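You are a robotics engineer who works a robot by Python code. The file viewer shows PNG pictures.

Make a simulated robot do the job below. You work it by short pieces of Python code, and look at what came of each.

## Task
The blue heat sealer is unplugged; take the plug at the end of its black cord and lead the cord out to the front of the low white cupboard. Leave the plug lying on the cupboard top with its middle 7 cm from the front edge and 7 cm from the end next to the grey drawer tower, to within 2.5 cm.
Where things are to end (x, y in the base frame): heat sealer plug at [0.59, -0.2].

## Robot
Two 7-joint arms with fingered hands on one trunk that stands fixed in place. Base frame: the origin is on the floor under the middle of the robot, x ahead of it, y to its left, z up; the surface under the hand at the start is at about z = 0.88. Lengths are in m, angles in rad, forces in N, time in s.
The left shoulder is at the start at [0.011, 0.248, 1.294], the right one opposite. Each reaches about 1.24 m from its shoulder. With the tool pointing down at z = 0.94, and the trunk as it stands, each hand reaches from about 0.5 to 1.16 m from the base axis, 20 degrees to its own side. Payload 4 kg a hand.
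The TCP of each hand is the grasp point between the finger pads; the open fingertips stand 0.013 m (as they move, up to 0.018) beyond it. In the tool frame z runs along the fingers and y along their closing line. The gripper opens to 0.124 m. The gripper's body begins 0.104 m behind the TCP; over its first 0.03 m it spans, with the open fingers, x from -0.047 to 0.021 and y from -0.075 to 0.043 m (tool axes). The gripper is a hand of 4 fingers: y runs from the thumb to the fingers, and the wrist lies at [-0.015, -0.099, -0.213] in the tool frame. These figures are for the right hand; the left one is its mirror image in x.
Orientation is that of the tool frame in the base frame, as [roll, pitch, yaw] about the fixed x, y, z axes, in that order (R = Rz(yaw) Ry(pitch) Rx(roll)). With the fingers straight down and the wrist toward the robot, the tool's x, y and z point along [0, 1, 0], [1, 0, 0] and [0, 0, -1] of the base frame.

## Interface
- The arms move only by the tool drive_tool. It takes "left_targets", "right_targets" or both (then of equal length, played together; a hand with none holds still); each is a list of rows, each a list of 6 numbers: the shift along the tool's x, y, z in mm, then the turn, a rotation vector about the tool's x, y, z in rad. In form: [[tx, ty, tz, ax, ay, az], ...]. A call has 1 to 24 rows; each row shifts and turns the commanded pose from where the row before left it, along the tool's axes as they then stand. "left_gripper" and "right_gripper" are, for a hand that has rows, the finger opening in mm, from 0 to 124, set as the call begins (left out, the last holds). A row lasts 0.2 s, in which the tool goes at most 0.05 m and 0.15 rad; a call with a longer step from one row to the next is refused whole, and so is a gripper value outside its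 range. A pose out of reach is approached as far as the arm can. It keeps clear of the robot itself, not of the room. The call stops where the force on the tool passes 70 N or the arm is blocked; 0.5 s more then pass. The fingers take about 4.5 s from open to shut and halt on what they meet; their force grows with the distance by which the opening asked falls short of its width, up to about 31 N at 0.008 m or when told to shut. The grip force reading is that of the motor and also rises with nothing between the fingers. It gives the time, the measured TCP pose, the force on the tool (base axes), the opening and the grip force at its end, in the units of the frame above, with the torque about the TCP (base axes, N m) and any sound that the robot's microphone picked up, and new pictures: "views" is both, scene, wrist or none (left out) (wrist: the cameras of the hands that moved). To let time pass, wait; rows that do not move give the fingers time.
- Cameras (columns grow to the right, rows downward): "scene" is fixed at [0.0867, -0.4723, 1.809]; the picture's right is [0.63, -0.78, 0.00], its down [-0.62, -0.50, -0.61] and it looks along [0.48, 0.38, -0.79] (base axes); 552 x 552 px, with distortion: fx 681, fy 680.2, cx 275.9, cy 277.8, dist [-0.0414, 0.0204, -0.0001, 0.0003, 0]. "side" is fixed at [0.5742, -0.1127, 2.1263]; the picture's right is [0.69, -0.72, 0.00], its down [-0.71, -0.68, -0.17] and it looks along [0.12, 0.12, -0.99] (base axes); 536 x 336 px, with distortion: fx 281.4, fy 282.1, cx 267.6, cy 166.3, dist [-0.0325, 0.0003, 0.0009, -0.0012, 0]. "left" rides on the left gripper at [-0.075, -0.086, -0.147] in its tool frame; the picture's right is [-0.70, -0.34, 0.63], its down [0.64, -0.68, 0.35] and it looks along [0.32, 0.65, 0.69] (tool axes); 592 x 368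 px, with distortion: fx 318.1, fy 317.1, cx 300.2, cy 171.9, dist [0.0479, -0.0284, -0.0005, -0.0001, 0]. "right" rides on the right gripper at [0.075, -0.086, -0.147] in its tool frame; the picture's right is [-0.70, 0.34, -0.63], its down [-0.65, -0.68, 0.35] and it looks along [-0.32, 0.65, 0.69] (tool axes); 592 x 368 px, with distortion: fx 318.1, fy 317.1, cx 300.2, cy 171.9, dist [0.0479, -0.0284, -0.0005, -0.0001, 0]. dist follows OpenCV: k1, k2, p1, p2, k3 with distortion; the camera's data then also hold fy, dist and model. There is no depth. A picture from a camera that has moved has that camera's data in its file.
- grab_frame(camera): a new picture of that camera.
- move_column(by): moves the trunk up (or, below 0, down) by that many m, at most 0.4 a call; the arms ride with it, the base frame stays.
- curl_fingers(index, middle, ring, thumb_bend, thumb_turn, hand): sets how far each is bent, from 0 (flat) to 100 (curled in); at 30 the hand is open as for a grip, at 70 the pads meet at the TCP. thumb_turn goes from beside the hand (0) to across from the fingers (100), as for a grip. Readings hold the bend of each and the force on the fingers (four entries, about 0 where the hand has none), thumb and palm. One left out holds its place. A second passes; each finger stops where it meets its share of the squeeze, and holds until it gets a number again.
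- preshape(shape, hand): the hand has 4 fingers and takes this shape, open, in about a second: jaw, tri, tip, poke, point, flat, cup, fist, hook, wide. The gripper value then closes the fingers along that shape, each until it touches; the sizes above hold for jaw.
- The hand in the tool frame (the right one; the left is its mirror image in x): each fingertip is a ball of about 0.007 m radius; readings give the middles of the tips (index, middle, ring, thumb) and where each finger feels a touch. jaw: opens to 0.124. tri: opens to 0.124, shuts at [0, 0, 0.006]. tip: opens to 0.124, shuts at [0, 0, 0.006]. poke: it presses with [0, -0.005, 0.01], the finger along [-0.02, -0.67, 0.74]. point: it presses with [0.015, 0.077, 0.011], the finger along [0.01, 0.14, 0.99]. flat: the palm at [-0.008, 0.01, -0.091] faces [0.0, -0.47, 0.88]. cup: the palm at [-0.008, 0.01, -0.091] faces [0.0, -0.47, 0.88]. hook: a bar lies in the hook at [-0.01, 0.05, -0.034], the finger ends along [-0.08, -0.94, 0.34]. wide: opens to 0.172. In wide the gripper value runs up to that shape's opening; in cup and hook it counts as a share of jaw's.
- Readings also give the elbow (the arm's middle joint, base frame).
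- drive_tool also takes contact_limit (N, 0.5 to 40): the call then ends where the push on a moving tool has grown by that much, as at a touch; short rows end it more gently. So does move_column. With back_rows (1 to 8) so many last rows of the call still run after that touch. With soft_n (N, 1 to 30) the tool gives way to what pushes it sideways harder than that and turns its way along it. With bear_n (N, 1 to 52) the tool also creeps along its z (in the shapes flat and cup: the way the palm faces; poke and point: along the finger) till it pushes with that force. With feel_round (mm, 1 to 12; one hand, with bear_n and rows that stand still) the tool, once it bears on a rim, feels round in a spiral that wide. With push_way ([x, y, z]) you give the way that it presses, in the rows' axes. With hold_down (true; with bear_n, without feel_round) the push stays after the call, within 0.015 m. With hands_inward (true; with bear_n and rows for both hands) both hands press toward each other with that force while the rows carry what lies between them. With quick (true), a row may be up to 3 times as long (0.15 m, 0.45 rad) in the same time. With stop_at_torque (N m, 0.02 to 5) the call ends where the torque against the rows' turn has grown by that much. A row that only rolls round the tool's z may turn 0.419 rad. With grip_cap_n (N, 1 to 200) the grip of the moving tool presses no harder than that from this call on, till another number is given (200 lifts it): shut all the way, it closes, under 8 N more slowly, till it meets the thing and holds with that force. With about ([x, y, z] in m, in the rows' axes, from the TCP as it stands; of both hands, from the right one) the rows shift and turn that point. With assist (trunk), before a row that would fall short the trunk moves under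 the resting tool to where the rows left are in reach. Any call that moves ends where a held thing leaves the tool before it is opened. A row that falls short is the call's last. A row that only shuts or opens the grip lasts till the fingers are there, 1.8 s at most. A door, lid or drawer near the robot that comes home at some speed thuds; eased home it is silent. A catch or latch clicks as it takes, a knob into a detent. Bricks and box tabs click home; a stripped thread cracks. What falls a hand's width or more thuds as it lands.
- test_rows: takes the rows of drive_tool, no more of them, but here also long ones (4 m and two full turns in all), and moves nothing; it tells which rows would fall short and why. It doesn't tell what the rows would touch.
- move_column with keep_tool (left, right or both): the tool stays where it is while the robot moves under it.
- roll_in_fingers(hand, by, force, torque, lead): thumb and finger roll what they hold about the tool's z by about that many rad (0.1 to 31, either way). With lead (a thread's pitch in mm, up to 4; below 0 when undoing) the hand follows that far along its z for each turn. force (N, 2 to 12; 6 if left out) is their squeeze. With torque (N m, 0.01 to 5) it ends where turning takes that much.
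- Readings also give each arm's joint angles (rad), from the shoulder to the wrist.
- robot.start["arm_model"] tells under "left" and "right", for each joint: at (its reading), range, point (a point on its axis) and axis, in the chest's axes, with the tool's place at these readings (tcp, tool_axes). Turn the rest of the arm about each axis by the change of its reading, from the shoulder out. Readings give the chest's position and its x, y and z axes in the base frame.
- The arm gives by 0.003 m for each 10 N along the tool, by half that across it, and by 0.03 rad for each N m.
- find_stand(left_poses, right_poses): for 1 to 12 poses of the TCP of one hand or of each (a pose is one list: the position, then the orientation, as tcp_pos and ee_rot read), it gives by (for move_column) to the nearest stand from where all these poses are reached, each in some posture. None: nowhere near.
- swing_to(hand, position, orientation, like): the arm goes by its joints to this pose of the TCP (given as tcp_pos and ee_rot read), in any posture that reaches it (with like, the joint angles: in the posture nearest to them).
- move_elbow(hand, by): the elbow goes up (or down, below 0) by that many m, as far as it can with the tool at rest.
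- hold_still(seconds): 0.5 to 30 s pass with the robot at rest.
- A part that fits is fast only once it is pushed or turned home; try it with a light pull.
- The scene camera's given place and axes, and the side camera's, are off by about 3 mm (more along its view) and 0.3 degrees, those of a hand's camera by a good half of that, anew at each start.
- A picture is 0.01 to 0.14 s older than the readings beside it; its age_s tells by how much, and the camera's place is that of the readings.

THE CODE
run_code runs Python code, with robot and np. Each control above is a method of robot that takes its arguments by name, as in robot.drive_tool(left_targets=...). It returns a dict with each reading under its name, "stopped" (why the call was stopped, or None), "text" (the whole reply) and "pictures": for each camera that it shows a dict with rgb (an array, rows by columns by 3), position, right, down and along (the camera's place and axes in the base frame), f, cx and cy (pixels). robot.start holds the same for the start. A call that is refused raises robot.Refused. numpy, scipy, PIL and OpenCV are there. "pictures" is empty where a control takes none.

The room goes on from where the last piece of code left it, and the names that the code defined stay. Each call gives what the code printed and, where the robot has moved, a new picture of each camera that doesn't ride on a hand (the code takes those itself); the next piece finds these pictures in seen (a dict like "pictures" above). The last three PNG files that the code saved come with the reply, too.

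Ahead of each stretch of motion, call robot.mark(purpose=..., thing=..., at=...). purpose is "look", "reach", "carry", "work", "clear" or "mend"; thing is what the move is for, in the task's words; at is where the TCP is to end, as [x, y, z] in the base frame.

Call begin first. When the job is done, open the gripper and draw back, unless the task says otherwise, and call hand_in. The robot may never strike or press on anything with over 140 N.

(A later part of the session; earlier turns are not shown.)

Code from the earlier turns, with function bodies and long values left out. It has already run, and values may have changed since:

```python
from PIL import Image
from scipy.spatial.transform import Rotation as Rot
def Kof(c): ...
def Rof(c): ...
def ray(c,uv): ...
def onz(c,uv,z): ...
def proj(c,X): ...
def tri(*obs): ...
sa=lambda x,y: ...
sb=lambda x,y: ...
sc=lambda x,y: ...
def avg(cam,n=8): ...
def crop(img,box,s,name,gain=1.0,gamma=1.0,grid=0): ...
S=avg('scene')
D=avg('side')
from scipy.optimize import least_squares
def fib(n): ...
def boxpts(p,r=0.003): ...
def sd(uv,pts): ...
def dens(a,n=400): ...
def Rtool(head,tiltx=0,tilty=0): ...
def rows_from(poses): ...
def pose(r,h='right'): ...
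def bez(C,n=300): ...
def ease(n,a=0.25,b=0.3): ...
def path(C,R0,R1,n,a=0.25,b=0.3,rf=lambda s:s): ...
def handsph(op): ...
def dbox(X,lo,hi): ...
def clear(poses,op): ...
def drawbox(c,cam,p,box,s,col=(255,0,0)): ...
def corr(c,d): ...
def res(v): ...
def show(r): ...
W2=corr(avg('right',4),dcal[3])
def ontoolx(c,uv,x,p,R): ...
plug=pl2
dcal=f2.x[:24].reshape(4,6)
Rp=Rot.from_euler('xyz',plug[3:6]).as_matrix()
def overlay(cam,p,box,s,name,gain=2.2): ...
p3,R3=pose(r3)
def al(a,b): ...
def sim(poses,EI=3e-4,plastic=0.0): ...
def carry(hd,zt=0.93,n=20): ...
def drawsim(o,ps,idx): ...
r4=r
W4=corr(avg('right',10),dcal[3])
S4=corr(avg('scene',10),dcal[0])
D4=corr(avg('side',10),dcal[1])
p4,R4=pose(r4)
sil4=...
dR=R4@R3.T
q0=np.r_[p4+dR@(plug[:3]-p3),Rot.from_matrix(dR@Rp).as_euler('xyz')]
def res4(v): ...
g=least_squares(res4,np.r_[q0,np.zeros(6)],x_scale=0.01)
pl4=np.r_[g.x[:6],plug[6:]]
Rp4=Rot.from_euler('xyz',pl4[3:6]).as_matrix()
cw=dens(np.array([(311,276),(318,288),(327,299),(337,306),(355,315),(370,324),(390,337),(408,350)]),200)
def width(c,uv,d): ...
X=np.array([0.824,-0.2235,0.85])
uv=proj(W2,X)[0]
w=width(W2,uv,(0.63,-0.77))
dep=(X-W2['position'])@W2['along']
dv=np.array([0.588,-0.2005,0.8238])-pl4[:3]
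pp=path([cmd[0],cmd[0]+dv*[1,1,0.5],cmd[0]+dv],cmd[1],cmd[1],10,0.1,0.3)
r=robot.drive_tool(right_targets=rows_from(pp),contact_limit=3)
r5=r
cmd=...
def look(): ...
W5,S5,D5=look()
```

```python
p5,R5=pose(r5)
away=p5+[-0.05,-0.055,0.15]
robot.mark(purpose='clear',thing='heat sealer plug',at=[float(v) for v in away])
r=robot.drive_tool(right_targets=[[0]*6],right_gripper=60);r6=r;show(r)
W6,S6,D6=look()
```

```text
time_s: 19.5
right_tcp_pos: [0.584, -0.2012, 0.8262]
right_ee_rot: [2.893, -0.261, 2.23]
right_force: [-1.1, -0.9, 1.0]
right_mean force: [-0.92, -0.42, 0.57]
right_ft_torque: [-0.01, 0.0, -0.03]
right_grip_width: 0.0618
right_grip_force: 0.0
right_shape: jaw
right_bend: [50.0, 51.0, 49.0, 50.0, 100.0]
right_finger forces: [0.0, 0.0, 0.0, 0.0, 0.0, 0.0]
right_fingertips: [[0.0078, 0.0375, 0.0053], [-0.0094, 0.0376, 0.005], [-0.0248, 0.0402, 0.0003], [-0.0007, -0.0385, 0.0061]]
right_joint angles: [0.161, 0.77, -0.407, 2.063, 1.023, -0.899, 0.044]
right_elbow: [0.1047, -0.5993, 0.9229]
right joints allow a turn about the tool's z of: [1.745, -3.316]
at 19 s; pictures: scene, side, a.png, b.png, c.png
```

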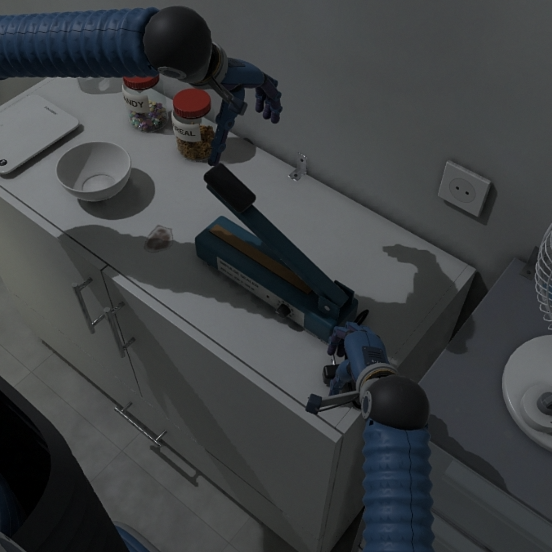

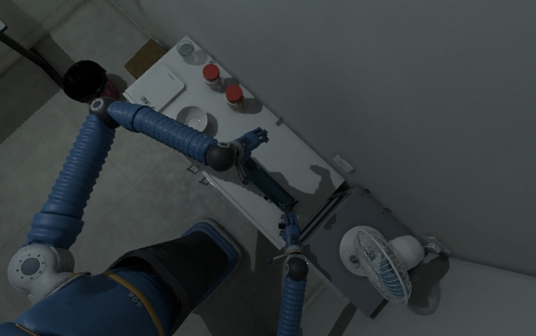

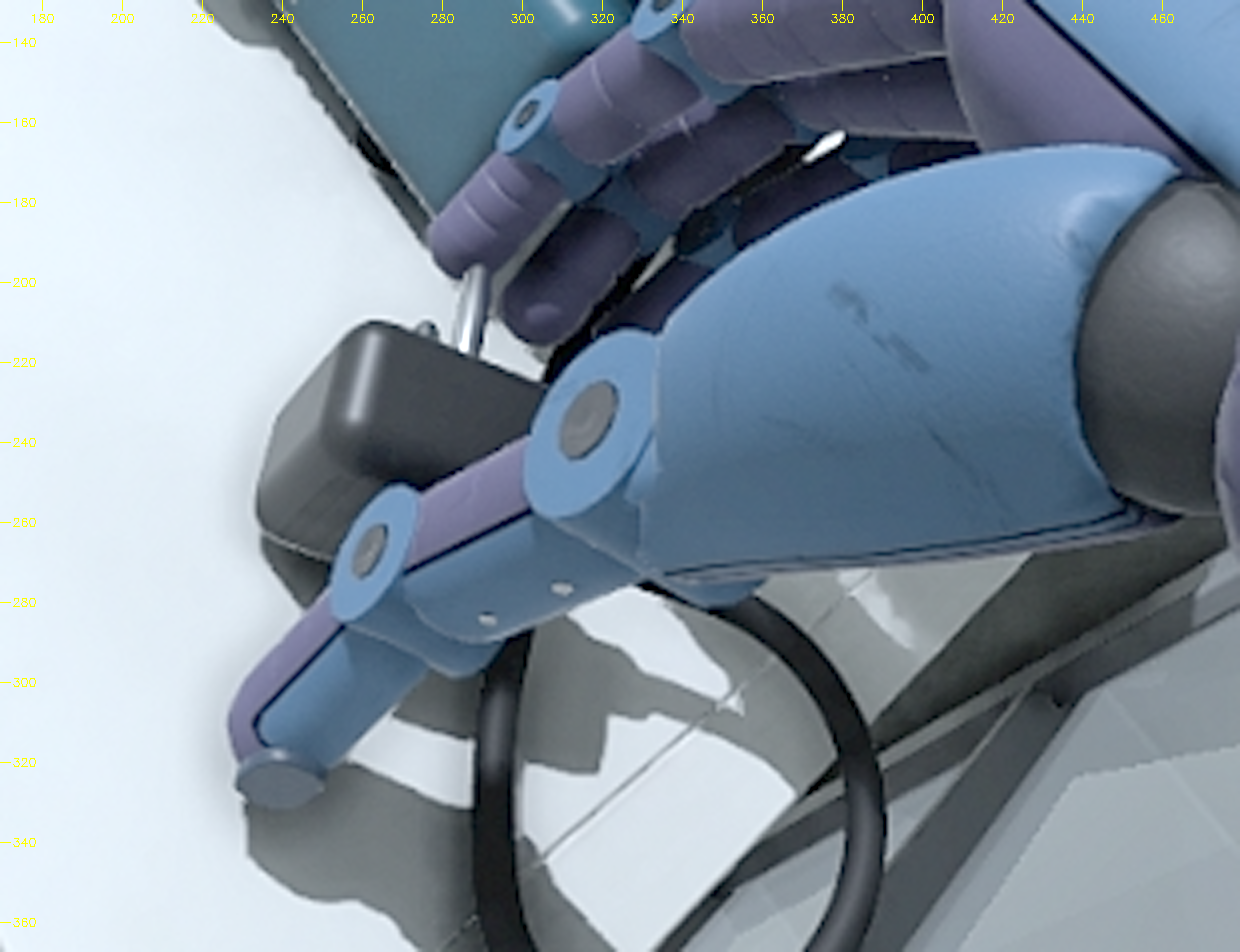

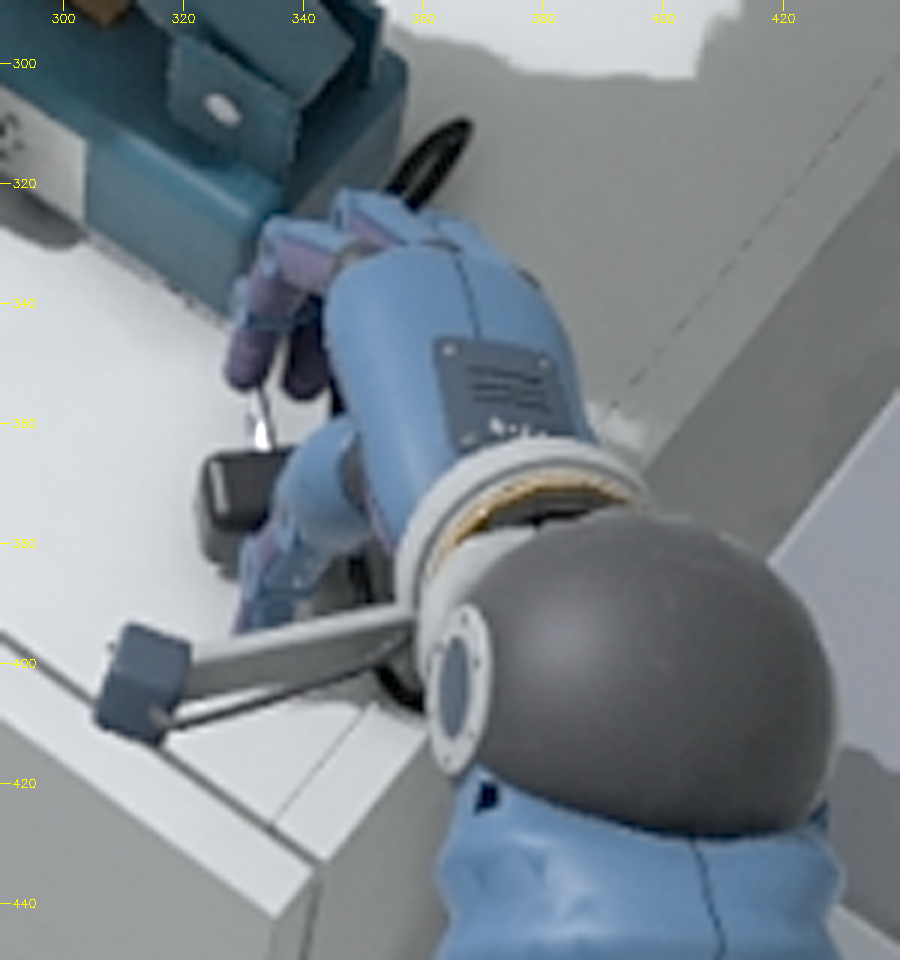

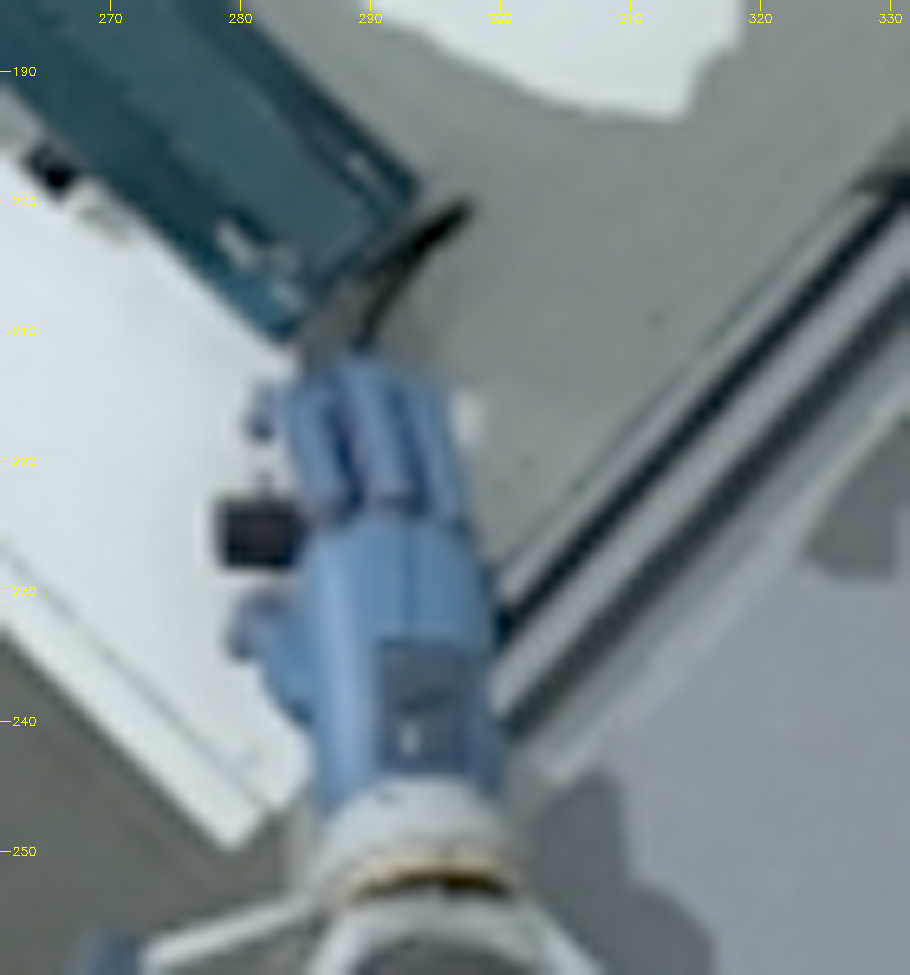

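```python
p6,R6=pose(r6)
sil4=[(W6,[(233.5,256),(235,245),(238.5,233.5),(248,221.5),(258,211),(263,209.3),(270,211),(290,219),(305,225),(236,261.5),(250,269)]),
(S6,[(325,365),(331,364.5),(322.6,369),(322.3,375),(323,381.5),(326.5,384.5)]),
(D6,[(278.2,224),(278.4,227.5),(281,228.3),(280,222.7),(284,222.7)])]
def fitplug(q0):
    g=least_squares(res4,np.r_[q0,np.zeros(2*len(sil4))],x_scale=0.01);q=np.r_[g.x[:6],plug[6:]];print(g.cost,q[:3],np.degrees(q[3:6]),g.x[6:]);return q
pl6=fitplug([0.58,-0.205,0.815,-np.pi/2,0,np.radians(135)])
t6=np.array(r6['right_fingertips'])@R6.T+p6;print(t6)
cw=dens(np.array([(300,235),(310,220),(322,207),(345,185)]),100)
for q in [(346,353),(346,358)]:
    rr=[tri((S6,q),(W6,w)) for w in cw];e=np.array([r_[1][0] for r_ in rr]);i=e.argmin();print(q,cw[i],rr[i],R6.T@(rr[i][0]-p6))
cw=dens(np.array([(298,288),(294,305),(293,330),(294,360),(297,367)]),100)
for q in [(349,384),(350,390),(354,402)]:
    rr=[tri((S6,q),(W6,w)) for w in cw];e=np.array([r_[1][0] for r_ in rr]);i=e.argmin();print(q,cw[i],rr[i],R6.T@(rr[i][0]-p6))
cw=dens(np.array([(322,207),(345,184),(368,170)]),100)
for q in [(289.5,211),(291,207.5)]:
    rr=[tri((D6,q),(W6,w)) for w in cw];e=np.array([r_[1][0] for r_ in rr]);i=e.argmin();print(q,cw[i],rr[i],R6.T@(rr[i][0]-p6))
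crop(W6['rgb'],(270,140,400,250),9,'a.png',4,0.55,20)
```

```text
6.2042259393624395 [ 0.588  -0.1983  0.8162] [-94.8707  -1.4375 138.1842] [-0.0036 -0.2133 -0.0419  0.5999  0.2885  0.3049]
[[ 0.6098 -0.173   0.8322]
 [ 0.62   -0.1862  0.828 ]
 [ 0.6311 -0.1982  0.8291]
 [ 0.5537 -0.2205  0.8112]]
(346, 353) [315.8208 213.6941] (array([ 0.6266, -0.1928,  0.8246]), [0.0, 0.0]) [-0.0192  0.0385  0.0062]
(346, 358) [304.5416 228.1876] (array([ 0.6286, -0.1933,  0.8062]), [0.0, 0.0]) [-0.0255  0.0354  0.0233]
(349, 384) [297.2586 291.151 ] (array([ 0.5892, -0.2271,  0.8097]), [0.0, 0.0]) [-0.0271 -0.0138  0.0066]
(350, 390) [293.8247 309.3822] (array([ 0.5828, -0.234 ,  0.8064]), [0.0, 0.0]) [-0.0294 -0.0235  0.0071]
(354, 402) [293.7684 353.053 ] (array([ 0.5702, -0.2512,  0.8039]), [0.0, 0.0]) [-0.0358 -0.0436  0.0029]
(289.5, 211) [322. 207.] (array([ 0.6587, -0.1813,  0.806 ]), [0.0019, 0.0019]) [-0.0342  0.0662  0.0289]
(291, 207.5) [322. 207.] (array([ 0.6763, -0.1761,  0.7919]), [0.0019, 0.0019]) [-0.0443  0.0798  0.0447]
at 19 s; pictures: a.png
```

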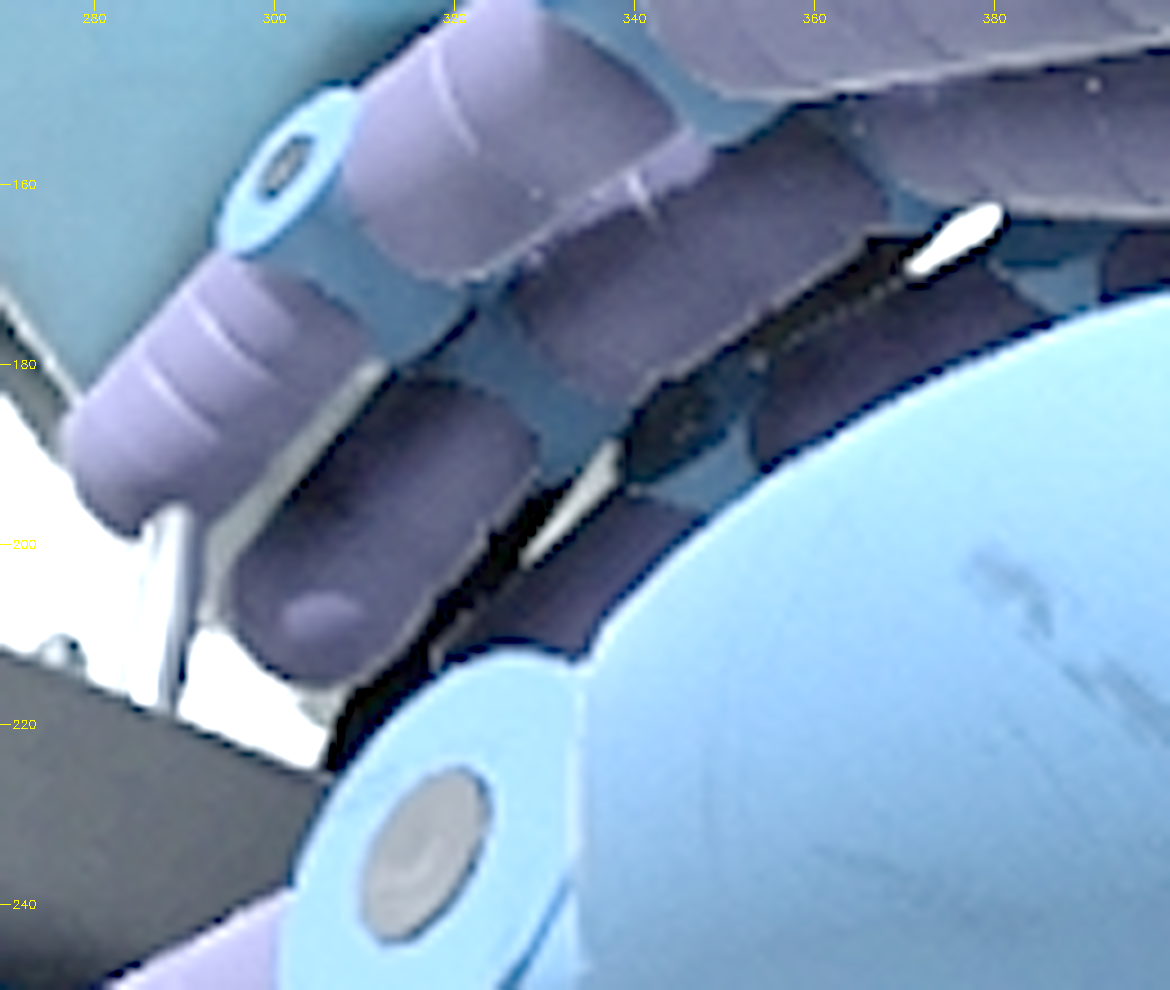

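```python
pin,e=tri((S6,(332.5,354.5)),(W6,(288.7,196.5)));root,e2=tri((S6,(333.5,364)),(W6,(286,218)));print(pin,e,root,e2,R6.T@(pin-p6),pin-t6[0])
Rp6=Rot.from_euler('xyz',pl6[3:6]).as_matrix();print(Rp6.T@(pin-pl6[:3]),Rp6.T@(root-pl6[:3]))
away=p6+[-0.075,-0.10,0.19];Ra=Rtool(15,-5,5)
pp=path([p6,p6+[0.003,-0.002,0.09],p6+[-0.02,-0.03,0.15],away],R6,Ra,12,0.45,0.3,rf=lambda s:np.interp(s,[0,0.2,1],[0,0,1]))
print(clear(pp,lambda i:min(0.124,0.062+0.0055*i)));print(np.array([p for p,R in pp])-p6)
show(robot.test_rows(right_targets=rows_from(pp)))
```

```text
[ 0.6051 -0.179   0.8335] [0.0005, 0.0005] [ 0.5909 -0.1919  0.8347] [0.0, 0.0] [0.0064 0.0308 0.0018] [-0.0047 -0.006   0.0013]
[ 0.0006 -0.0151 -0.0272] [ 0.0026 -0.0178 -0.0083]
{'wall': (0.287, 3, 9), 'socket': (0.274, 3, 9), 'tower': (0.045, 0, 15), 'fan': (0.072, 11, 9), 'sealer': (0.009, 1, 4), 'bracket': (0.016, 3, 4), 'lever': (0.056, 2, 4), 'top': (0.007, 0, 3)}
[[ 0.      0.      0.    ]
 [ 0.0001 -0.0001  0.004 ]
 [ 0.0003 -0.0006  0.0158]
 [-0.0002 -0.0022  0.0341]
 [-0.0021 -0.0057  0.0574]
 [-0.0065 -0.0121  0.0831]
 [-0.0137 -0.0218  0.1081]
 [-0.0235 -0.0345  0.1308]
 [-0.0355 -0.0498  0.1505]
 [-0.0492 -0.0672  0.1672]
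 [-0.0623 -0.0839  0.1799]
 [-0.0716 -0.0957  0.1875]
 [-0.075  -0.1     0.19  ]]
every row is in reach
right fingertips at the last pose, as now bent (base frame): [[0.543, -0.283, 1.015], [0.548, -0.3, 1.013], [0.555, -0.315, 1.017], [0.472, -0.31, 1.007]]
at 19 s; pictures: scene, side
```

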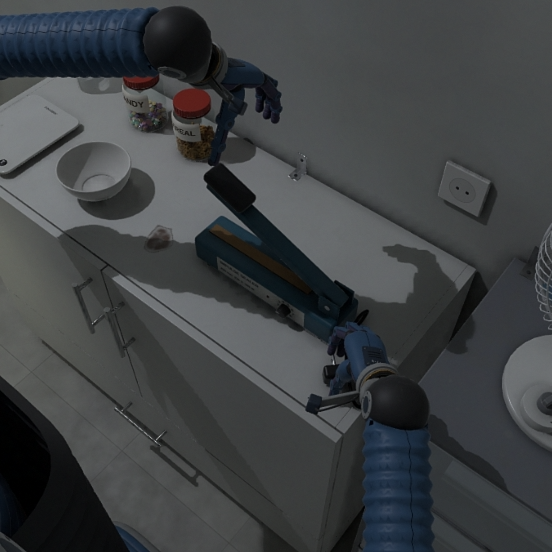

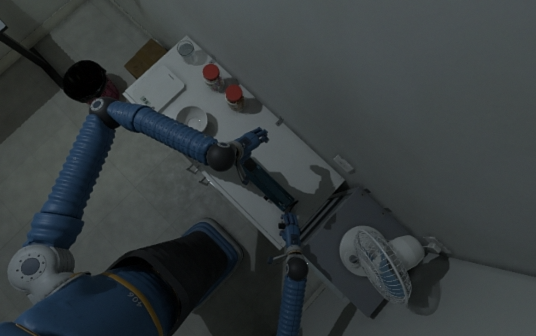

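```python
away=np.array([0.50,-0.36,1.02]);Ra=Rtool(12,-4,5)
pp=path([p6,p6+[0.003,0,0.11],p6+[-0.025,-0.04,0.165],away],R6,Ra,12,0.4,0.3,rf=lambda s:np.interp(s,[0,0.2,1],[0,0,1]))
print(clear(pp,lambda i:min(0.124,0.062+0.0055*i)))
robot.mark(purpose='clear',thing='heat sealer plug',at=[float(v) for v in away])
r=robot.drive_tool(right_targets=rows_from(pp),right_gripper=124);r7=r;show(r)
W7,S7,D7=look()
crop(W7['rgb'],(0,0,330,260),4,'a.png',1.8,0.65,20)
```

```text
{'wall': (0.287, 2, 9), 'socket': (0.274, 3, 9), 'tower': (0.045, 0, 15), 'fan': (0.055, 9, 9), 'sealer': (0.009, 1, 4), 'bracket': (0.017, 3, 4), 'lever': (0.056, 2, 4), 'top': (0.007, 0, 3)}
time_s: 21.9
right_tcp_pos: [0.5381, -0.2812, 0.9939]
right_ee_rot: [3.015, -0.167, 1.952]
right_force: [-0.3, 0.0, -0.3]
right_ft_torque: [-0.02, 0.03, 0.0]
right_grip_width: 0.1236
right_grip_force: 0.2
right_shape: jaw
right_bend: [30.0, 30.0, 30.0, 30.0, 98.0]
right_finger forces: [0.0, 0.0, 0.0, 0.0, 0.0, 0.0]
right_fingertips: [[0.0077, 0.0689, 0.0053], [-0.0085, 0.0704, 0.0054], [-0.0266, 0.0698, -0.0002], [-0.0004, -0.0687, 0.0004]]
right_joint angles: [0.206, 0.962, -0.208, 2.349, 0.948, -1.236, 0.487]
right_elbow: [0.1078, -0.6681, 1.0076]
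right joints allow a turn about the tool's z of: [2.094, -3.665]
the right forearm leant on something, up to 36 N
stops so far: 1
stopped in row 10 (right hand): the arm was blocked (forearm on something outside); the commanded pose is now the measured one
at 22 s; pictures: scene, side, b.png, c.png, a.png
```

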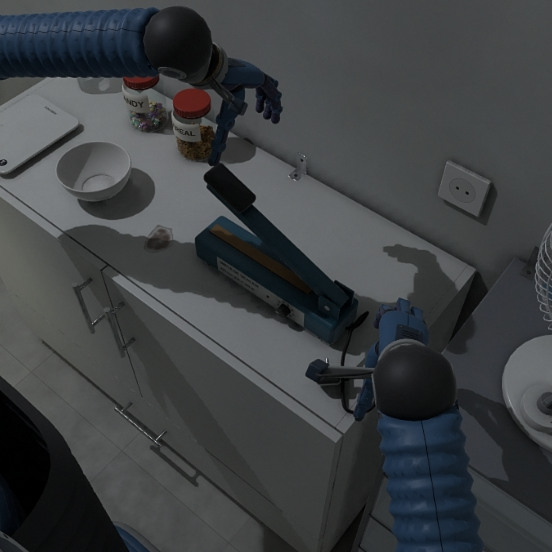

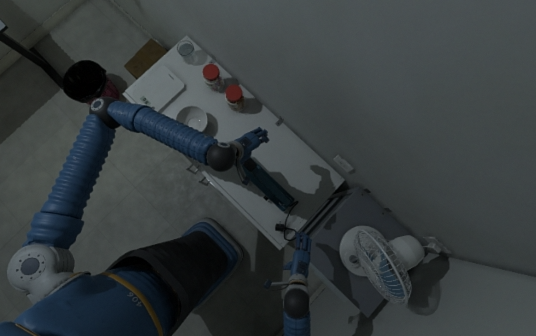

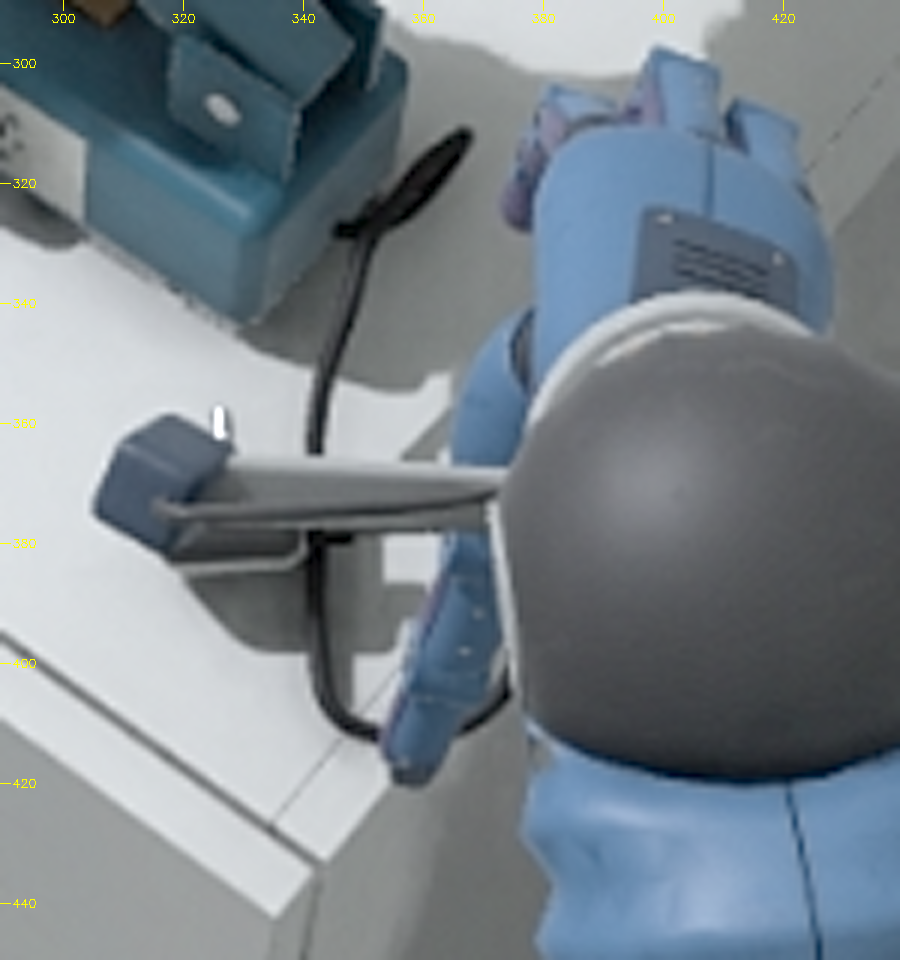

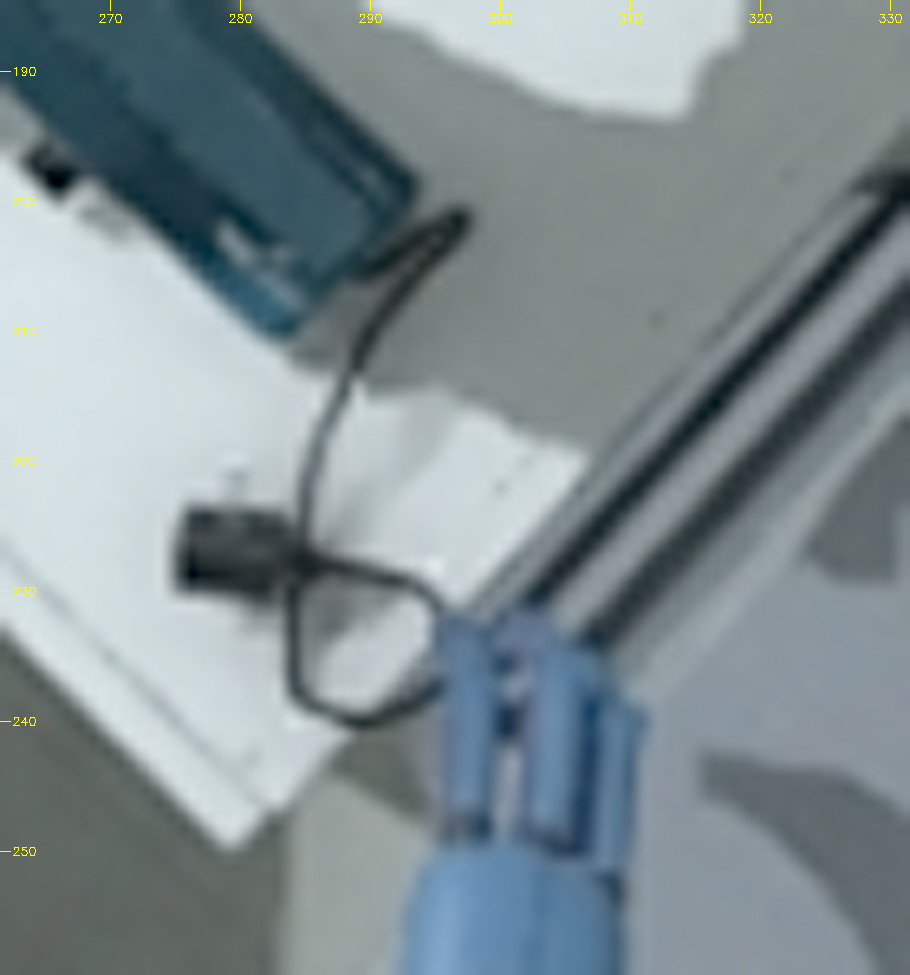

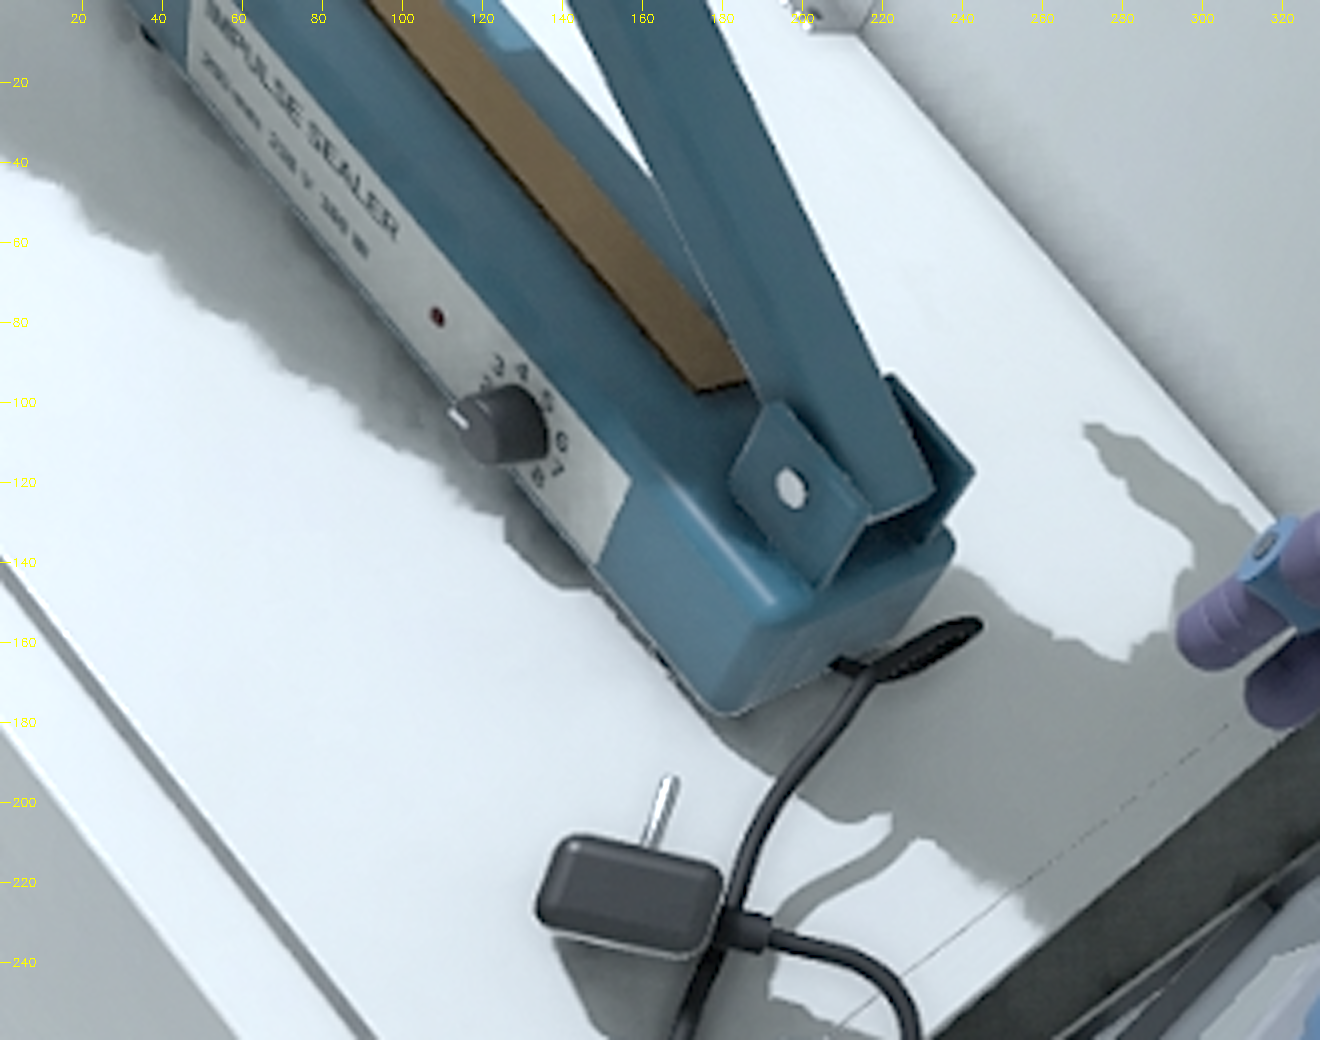

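```python
wa=lambda x,y:((x+.5)/4-.5,(y+.5)/4-.5)
sil4=[(W7,[wa(*q) for q in [(535,908),(545,875),(562,842),(585,834),(630,841),(700,856),(722,875),(722,905),(712,940),(685,956),(620,944),(550,928)]]),
(D7,[(275,226),(275.1,229),(276,223.7),(280,223.7),(278,230.1),(282,230.5)])]
pl7=fitplug([0.58,-0.195,0.815,-np.pi/2,0,np.radians(130)])
print('centre on z',onz(W7,wa(630,896),0.8155),onz(D7,(279.3,227),0.8155))
for q in [(277,335),(300,310),(321,287)]: print(q,onz(D7,q,0.0),onz(D7,q,0.08))
c=crop(D7['rgb'],(230,200,536,336),4,None,2.2,0.65,20);c0=crop(D['rgb'],(230,200,536,336),4,None,2.2,0.65,20);Image.fromarray(np.vstack([c0,c])).save('a.png')
crop(W7['rgb'],(0,0,592,368),2,'b.png',1.6,0.7,50)
d=np.abs(S7['rgb']-S['rgb']).mean(2);d2=np.abs(D7['rgb']-D['rgb']).mean(2)
Image.fromarray(np.clip(np.vstack([d[:,:536],d2])*8,0,255).astype(np.uint8)).save('c.png')
# vertical room corner seen from above
for q in [(470,261),(530,275)]:
    o,dd=ray(D7,q);print('corner',o+dd*(0.953-o[0])/dd[0])
```

```text
6.407498529016389 [ 0.572  -0.1961  0.8231] [-113.5228    1.4317  131.4161] [ 0.0135  0.0849 -0.0741 -0.4398]
centre on z [ 0.5752 -0.1943  0.8155] [ 0.5726 -0.1944  0.8155]
(277, 335) [ 0.0193 -0.745   0.    ] [ 0.0402 -0.7212  0.08  ]
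(300, 310) [ 0.2525 -0.7493  0.    ] [ 0.2646 -0.7254  0.08  ]
(321, 287) [ 0.4709 -0.7533  0.    ] [ 0.4748 -0.7292  0.08  ]
corner [ 0.953  -0.7502  1.1105]
corner [ 0.953  -0.7526  1.3455]
at 22 s; pictures: a.png, b.png, c.png
```

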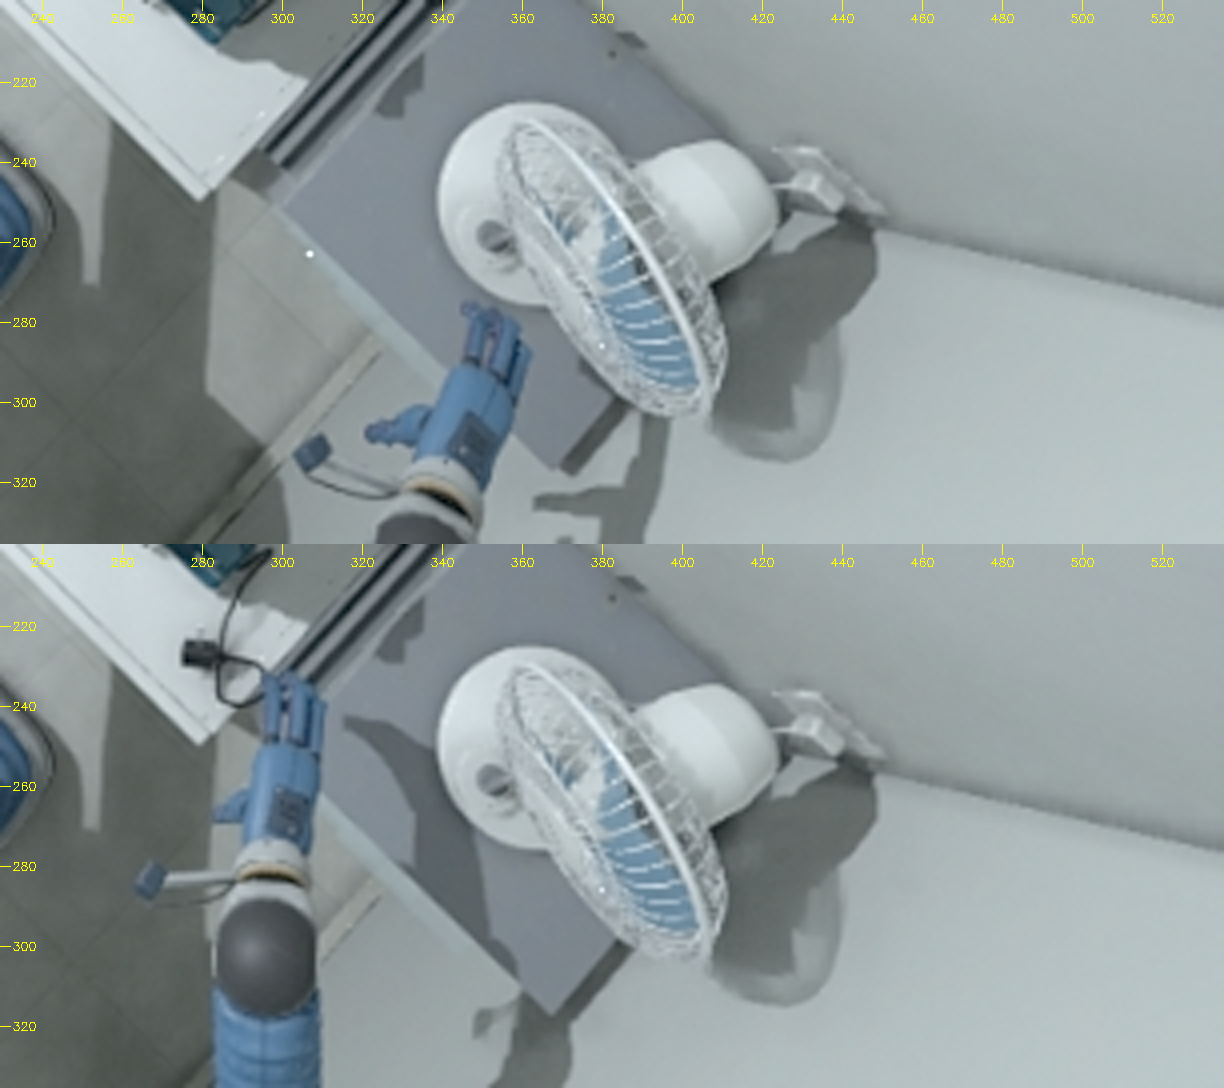

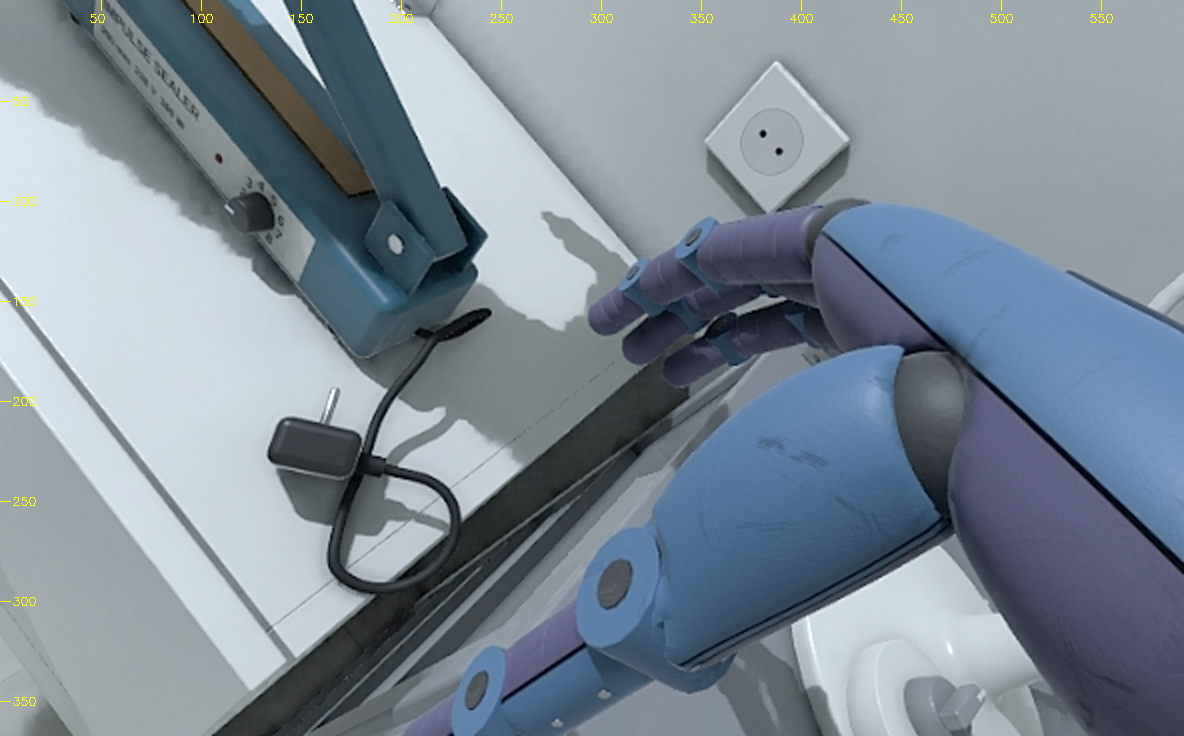

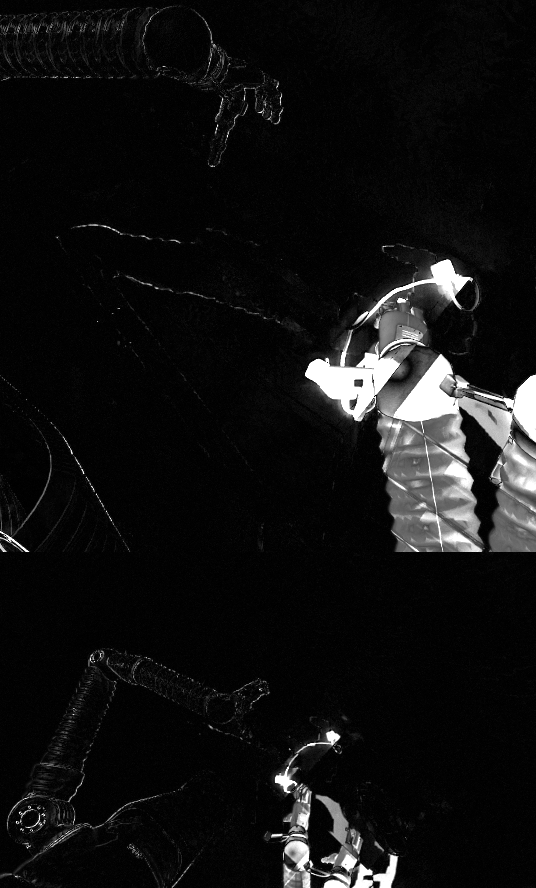

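```python
p7,R7=pose(r7)
robot.mark(purpose='mend',thing='right elbow off the side wall',at=[float(v) for v in p7])
r=robot.move_elbow(hand='right',by=-0.06);r8=r;show(r)
W8,S8,D8=look()
crop(W8['rgb'],(110,170,250,310),8,'a.png',2.4,0.6,10)
```

```text
time_s: 23.1
right_tcp_pos: [0.5392, -0.2819, 0.9927]
right_ee_rot: [3.017, -0.168, 1.954]
right_force: [0.7, 0.0, 0.0]
right_ft_torque: [-0.03, 0.0, 0.03]
right_grip_width: 0.1236
right_grip_force: 0.0
right_shape: jaw
right_bend: [30.0, 30.0, 30.0, 30.0, 98.0]
right_finger forces: [0.1, 0.0, 0.0, 0.1, 0.0, 0.1]
right_fingertips: [[0.0077, 0.0689, 0.0053], [-0.0085, 0.0704, 0.0054], [-0.0266, 0.0698, -0.0002], [-0.0004, -0.0687, 0.0004]]
right_joint angles: [0.168, 0.801, -0.093, 2.349, 0.92, -1.374, 0.379]
right_elbow: [0.1067, -0.6207, 0.9426]
the right forearm leant on something, up to 8 N
stops so far: 1
at 23 s; pictures: scene, side, b.png, c.png, a.png
```

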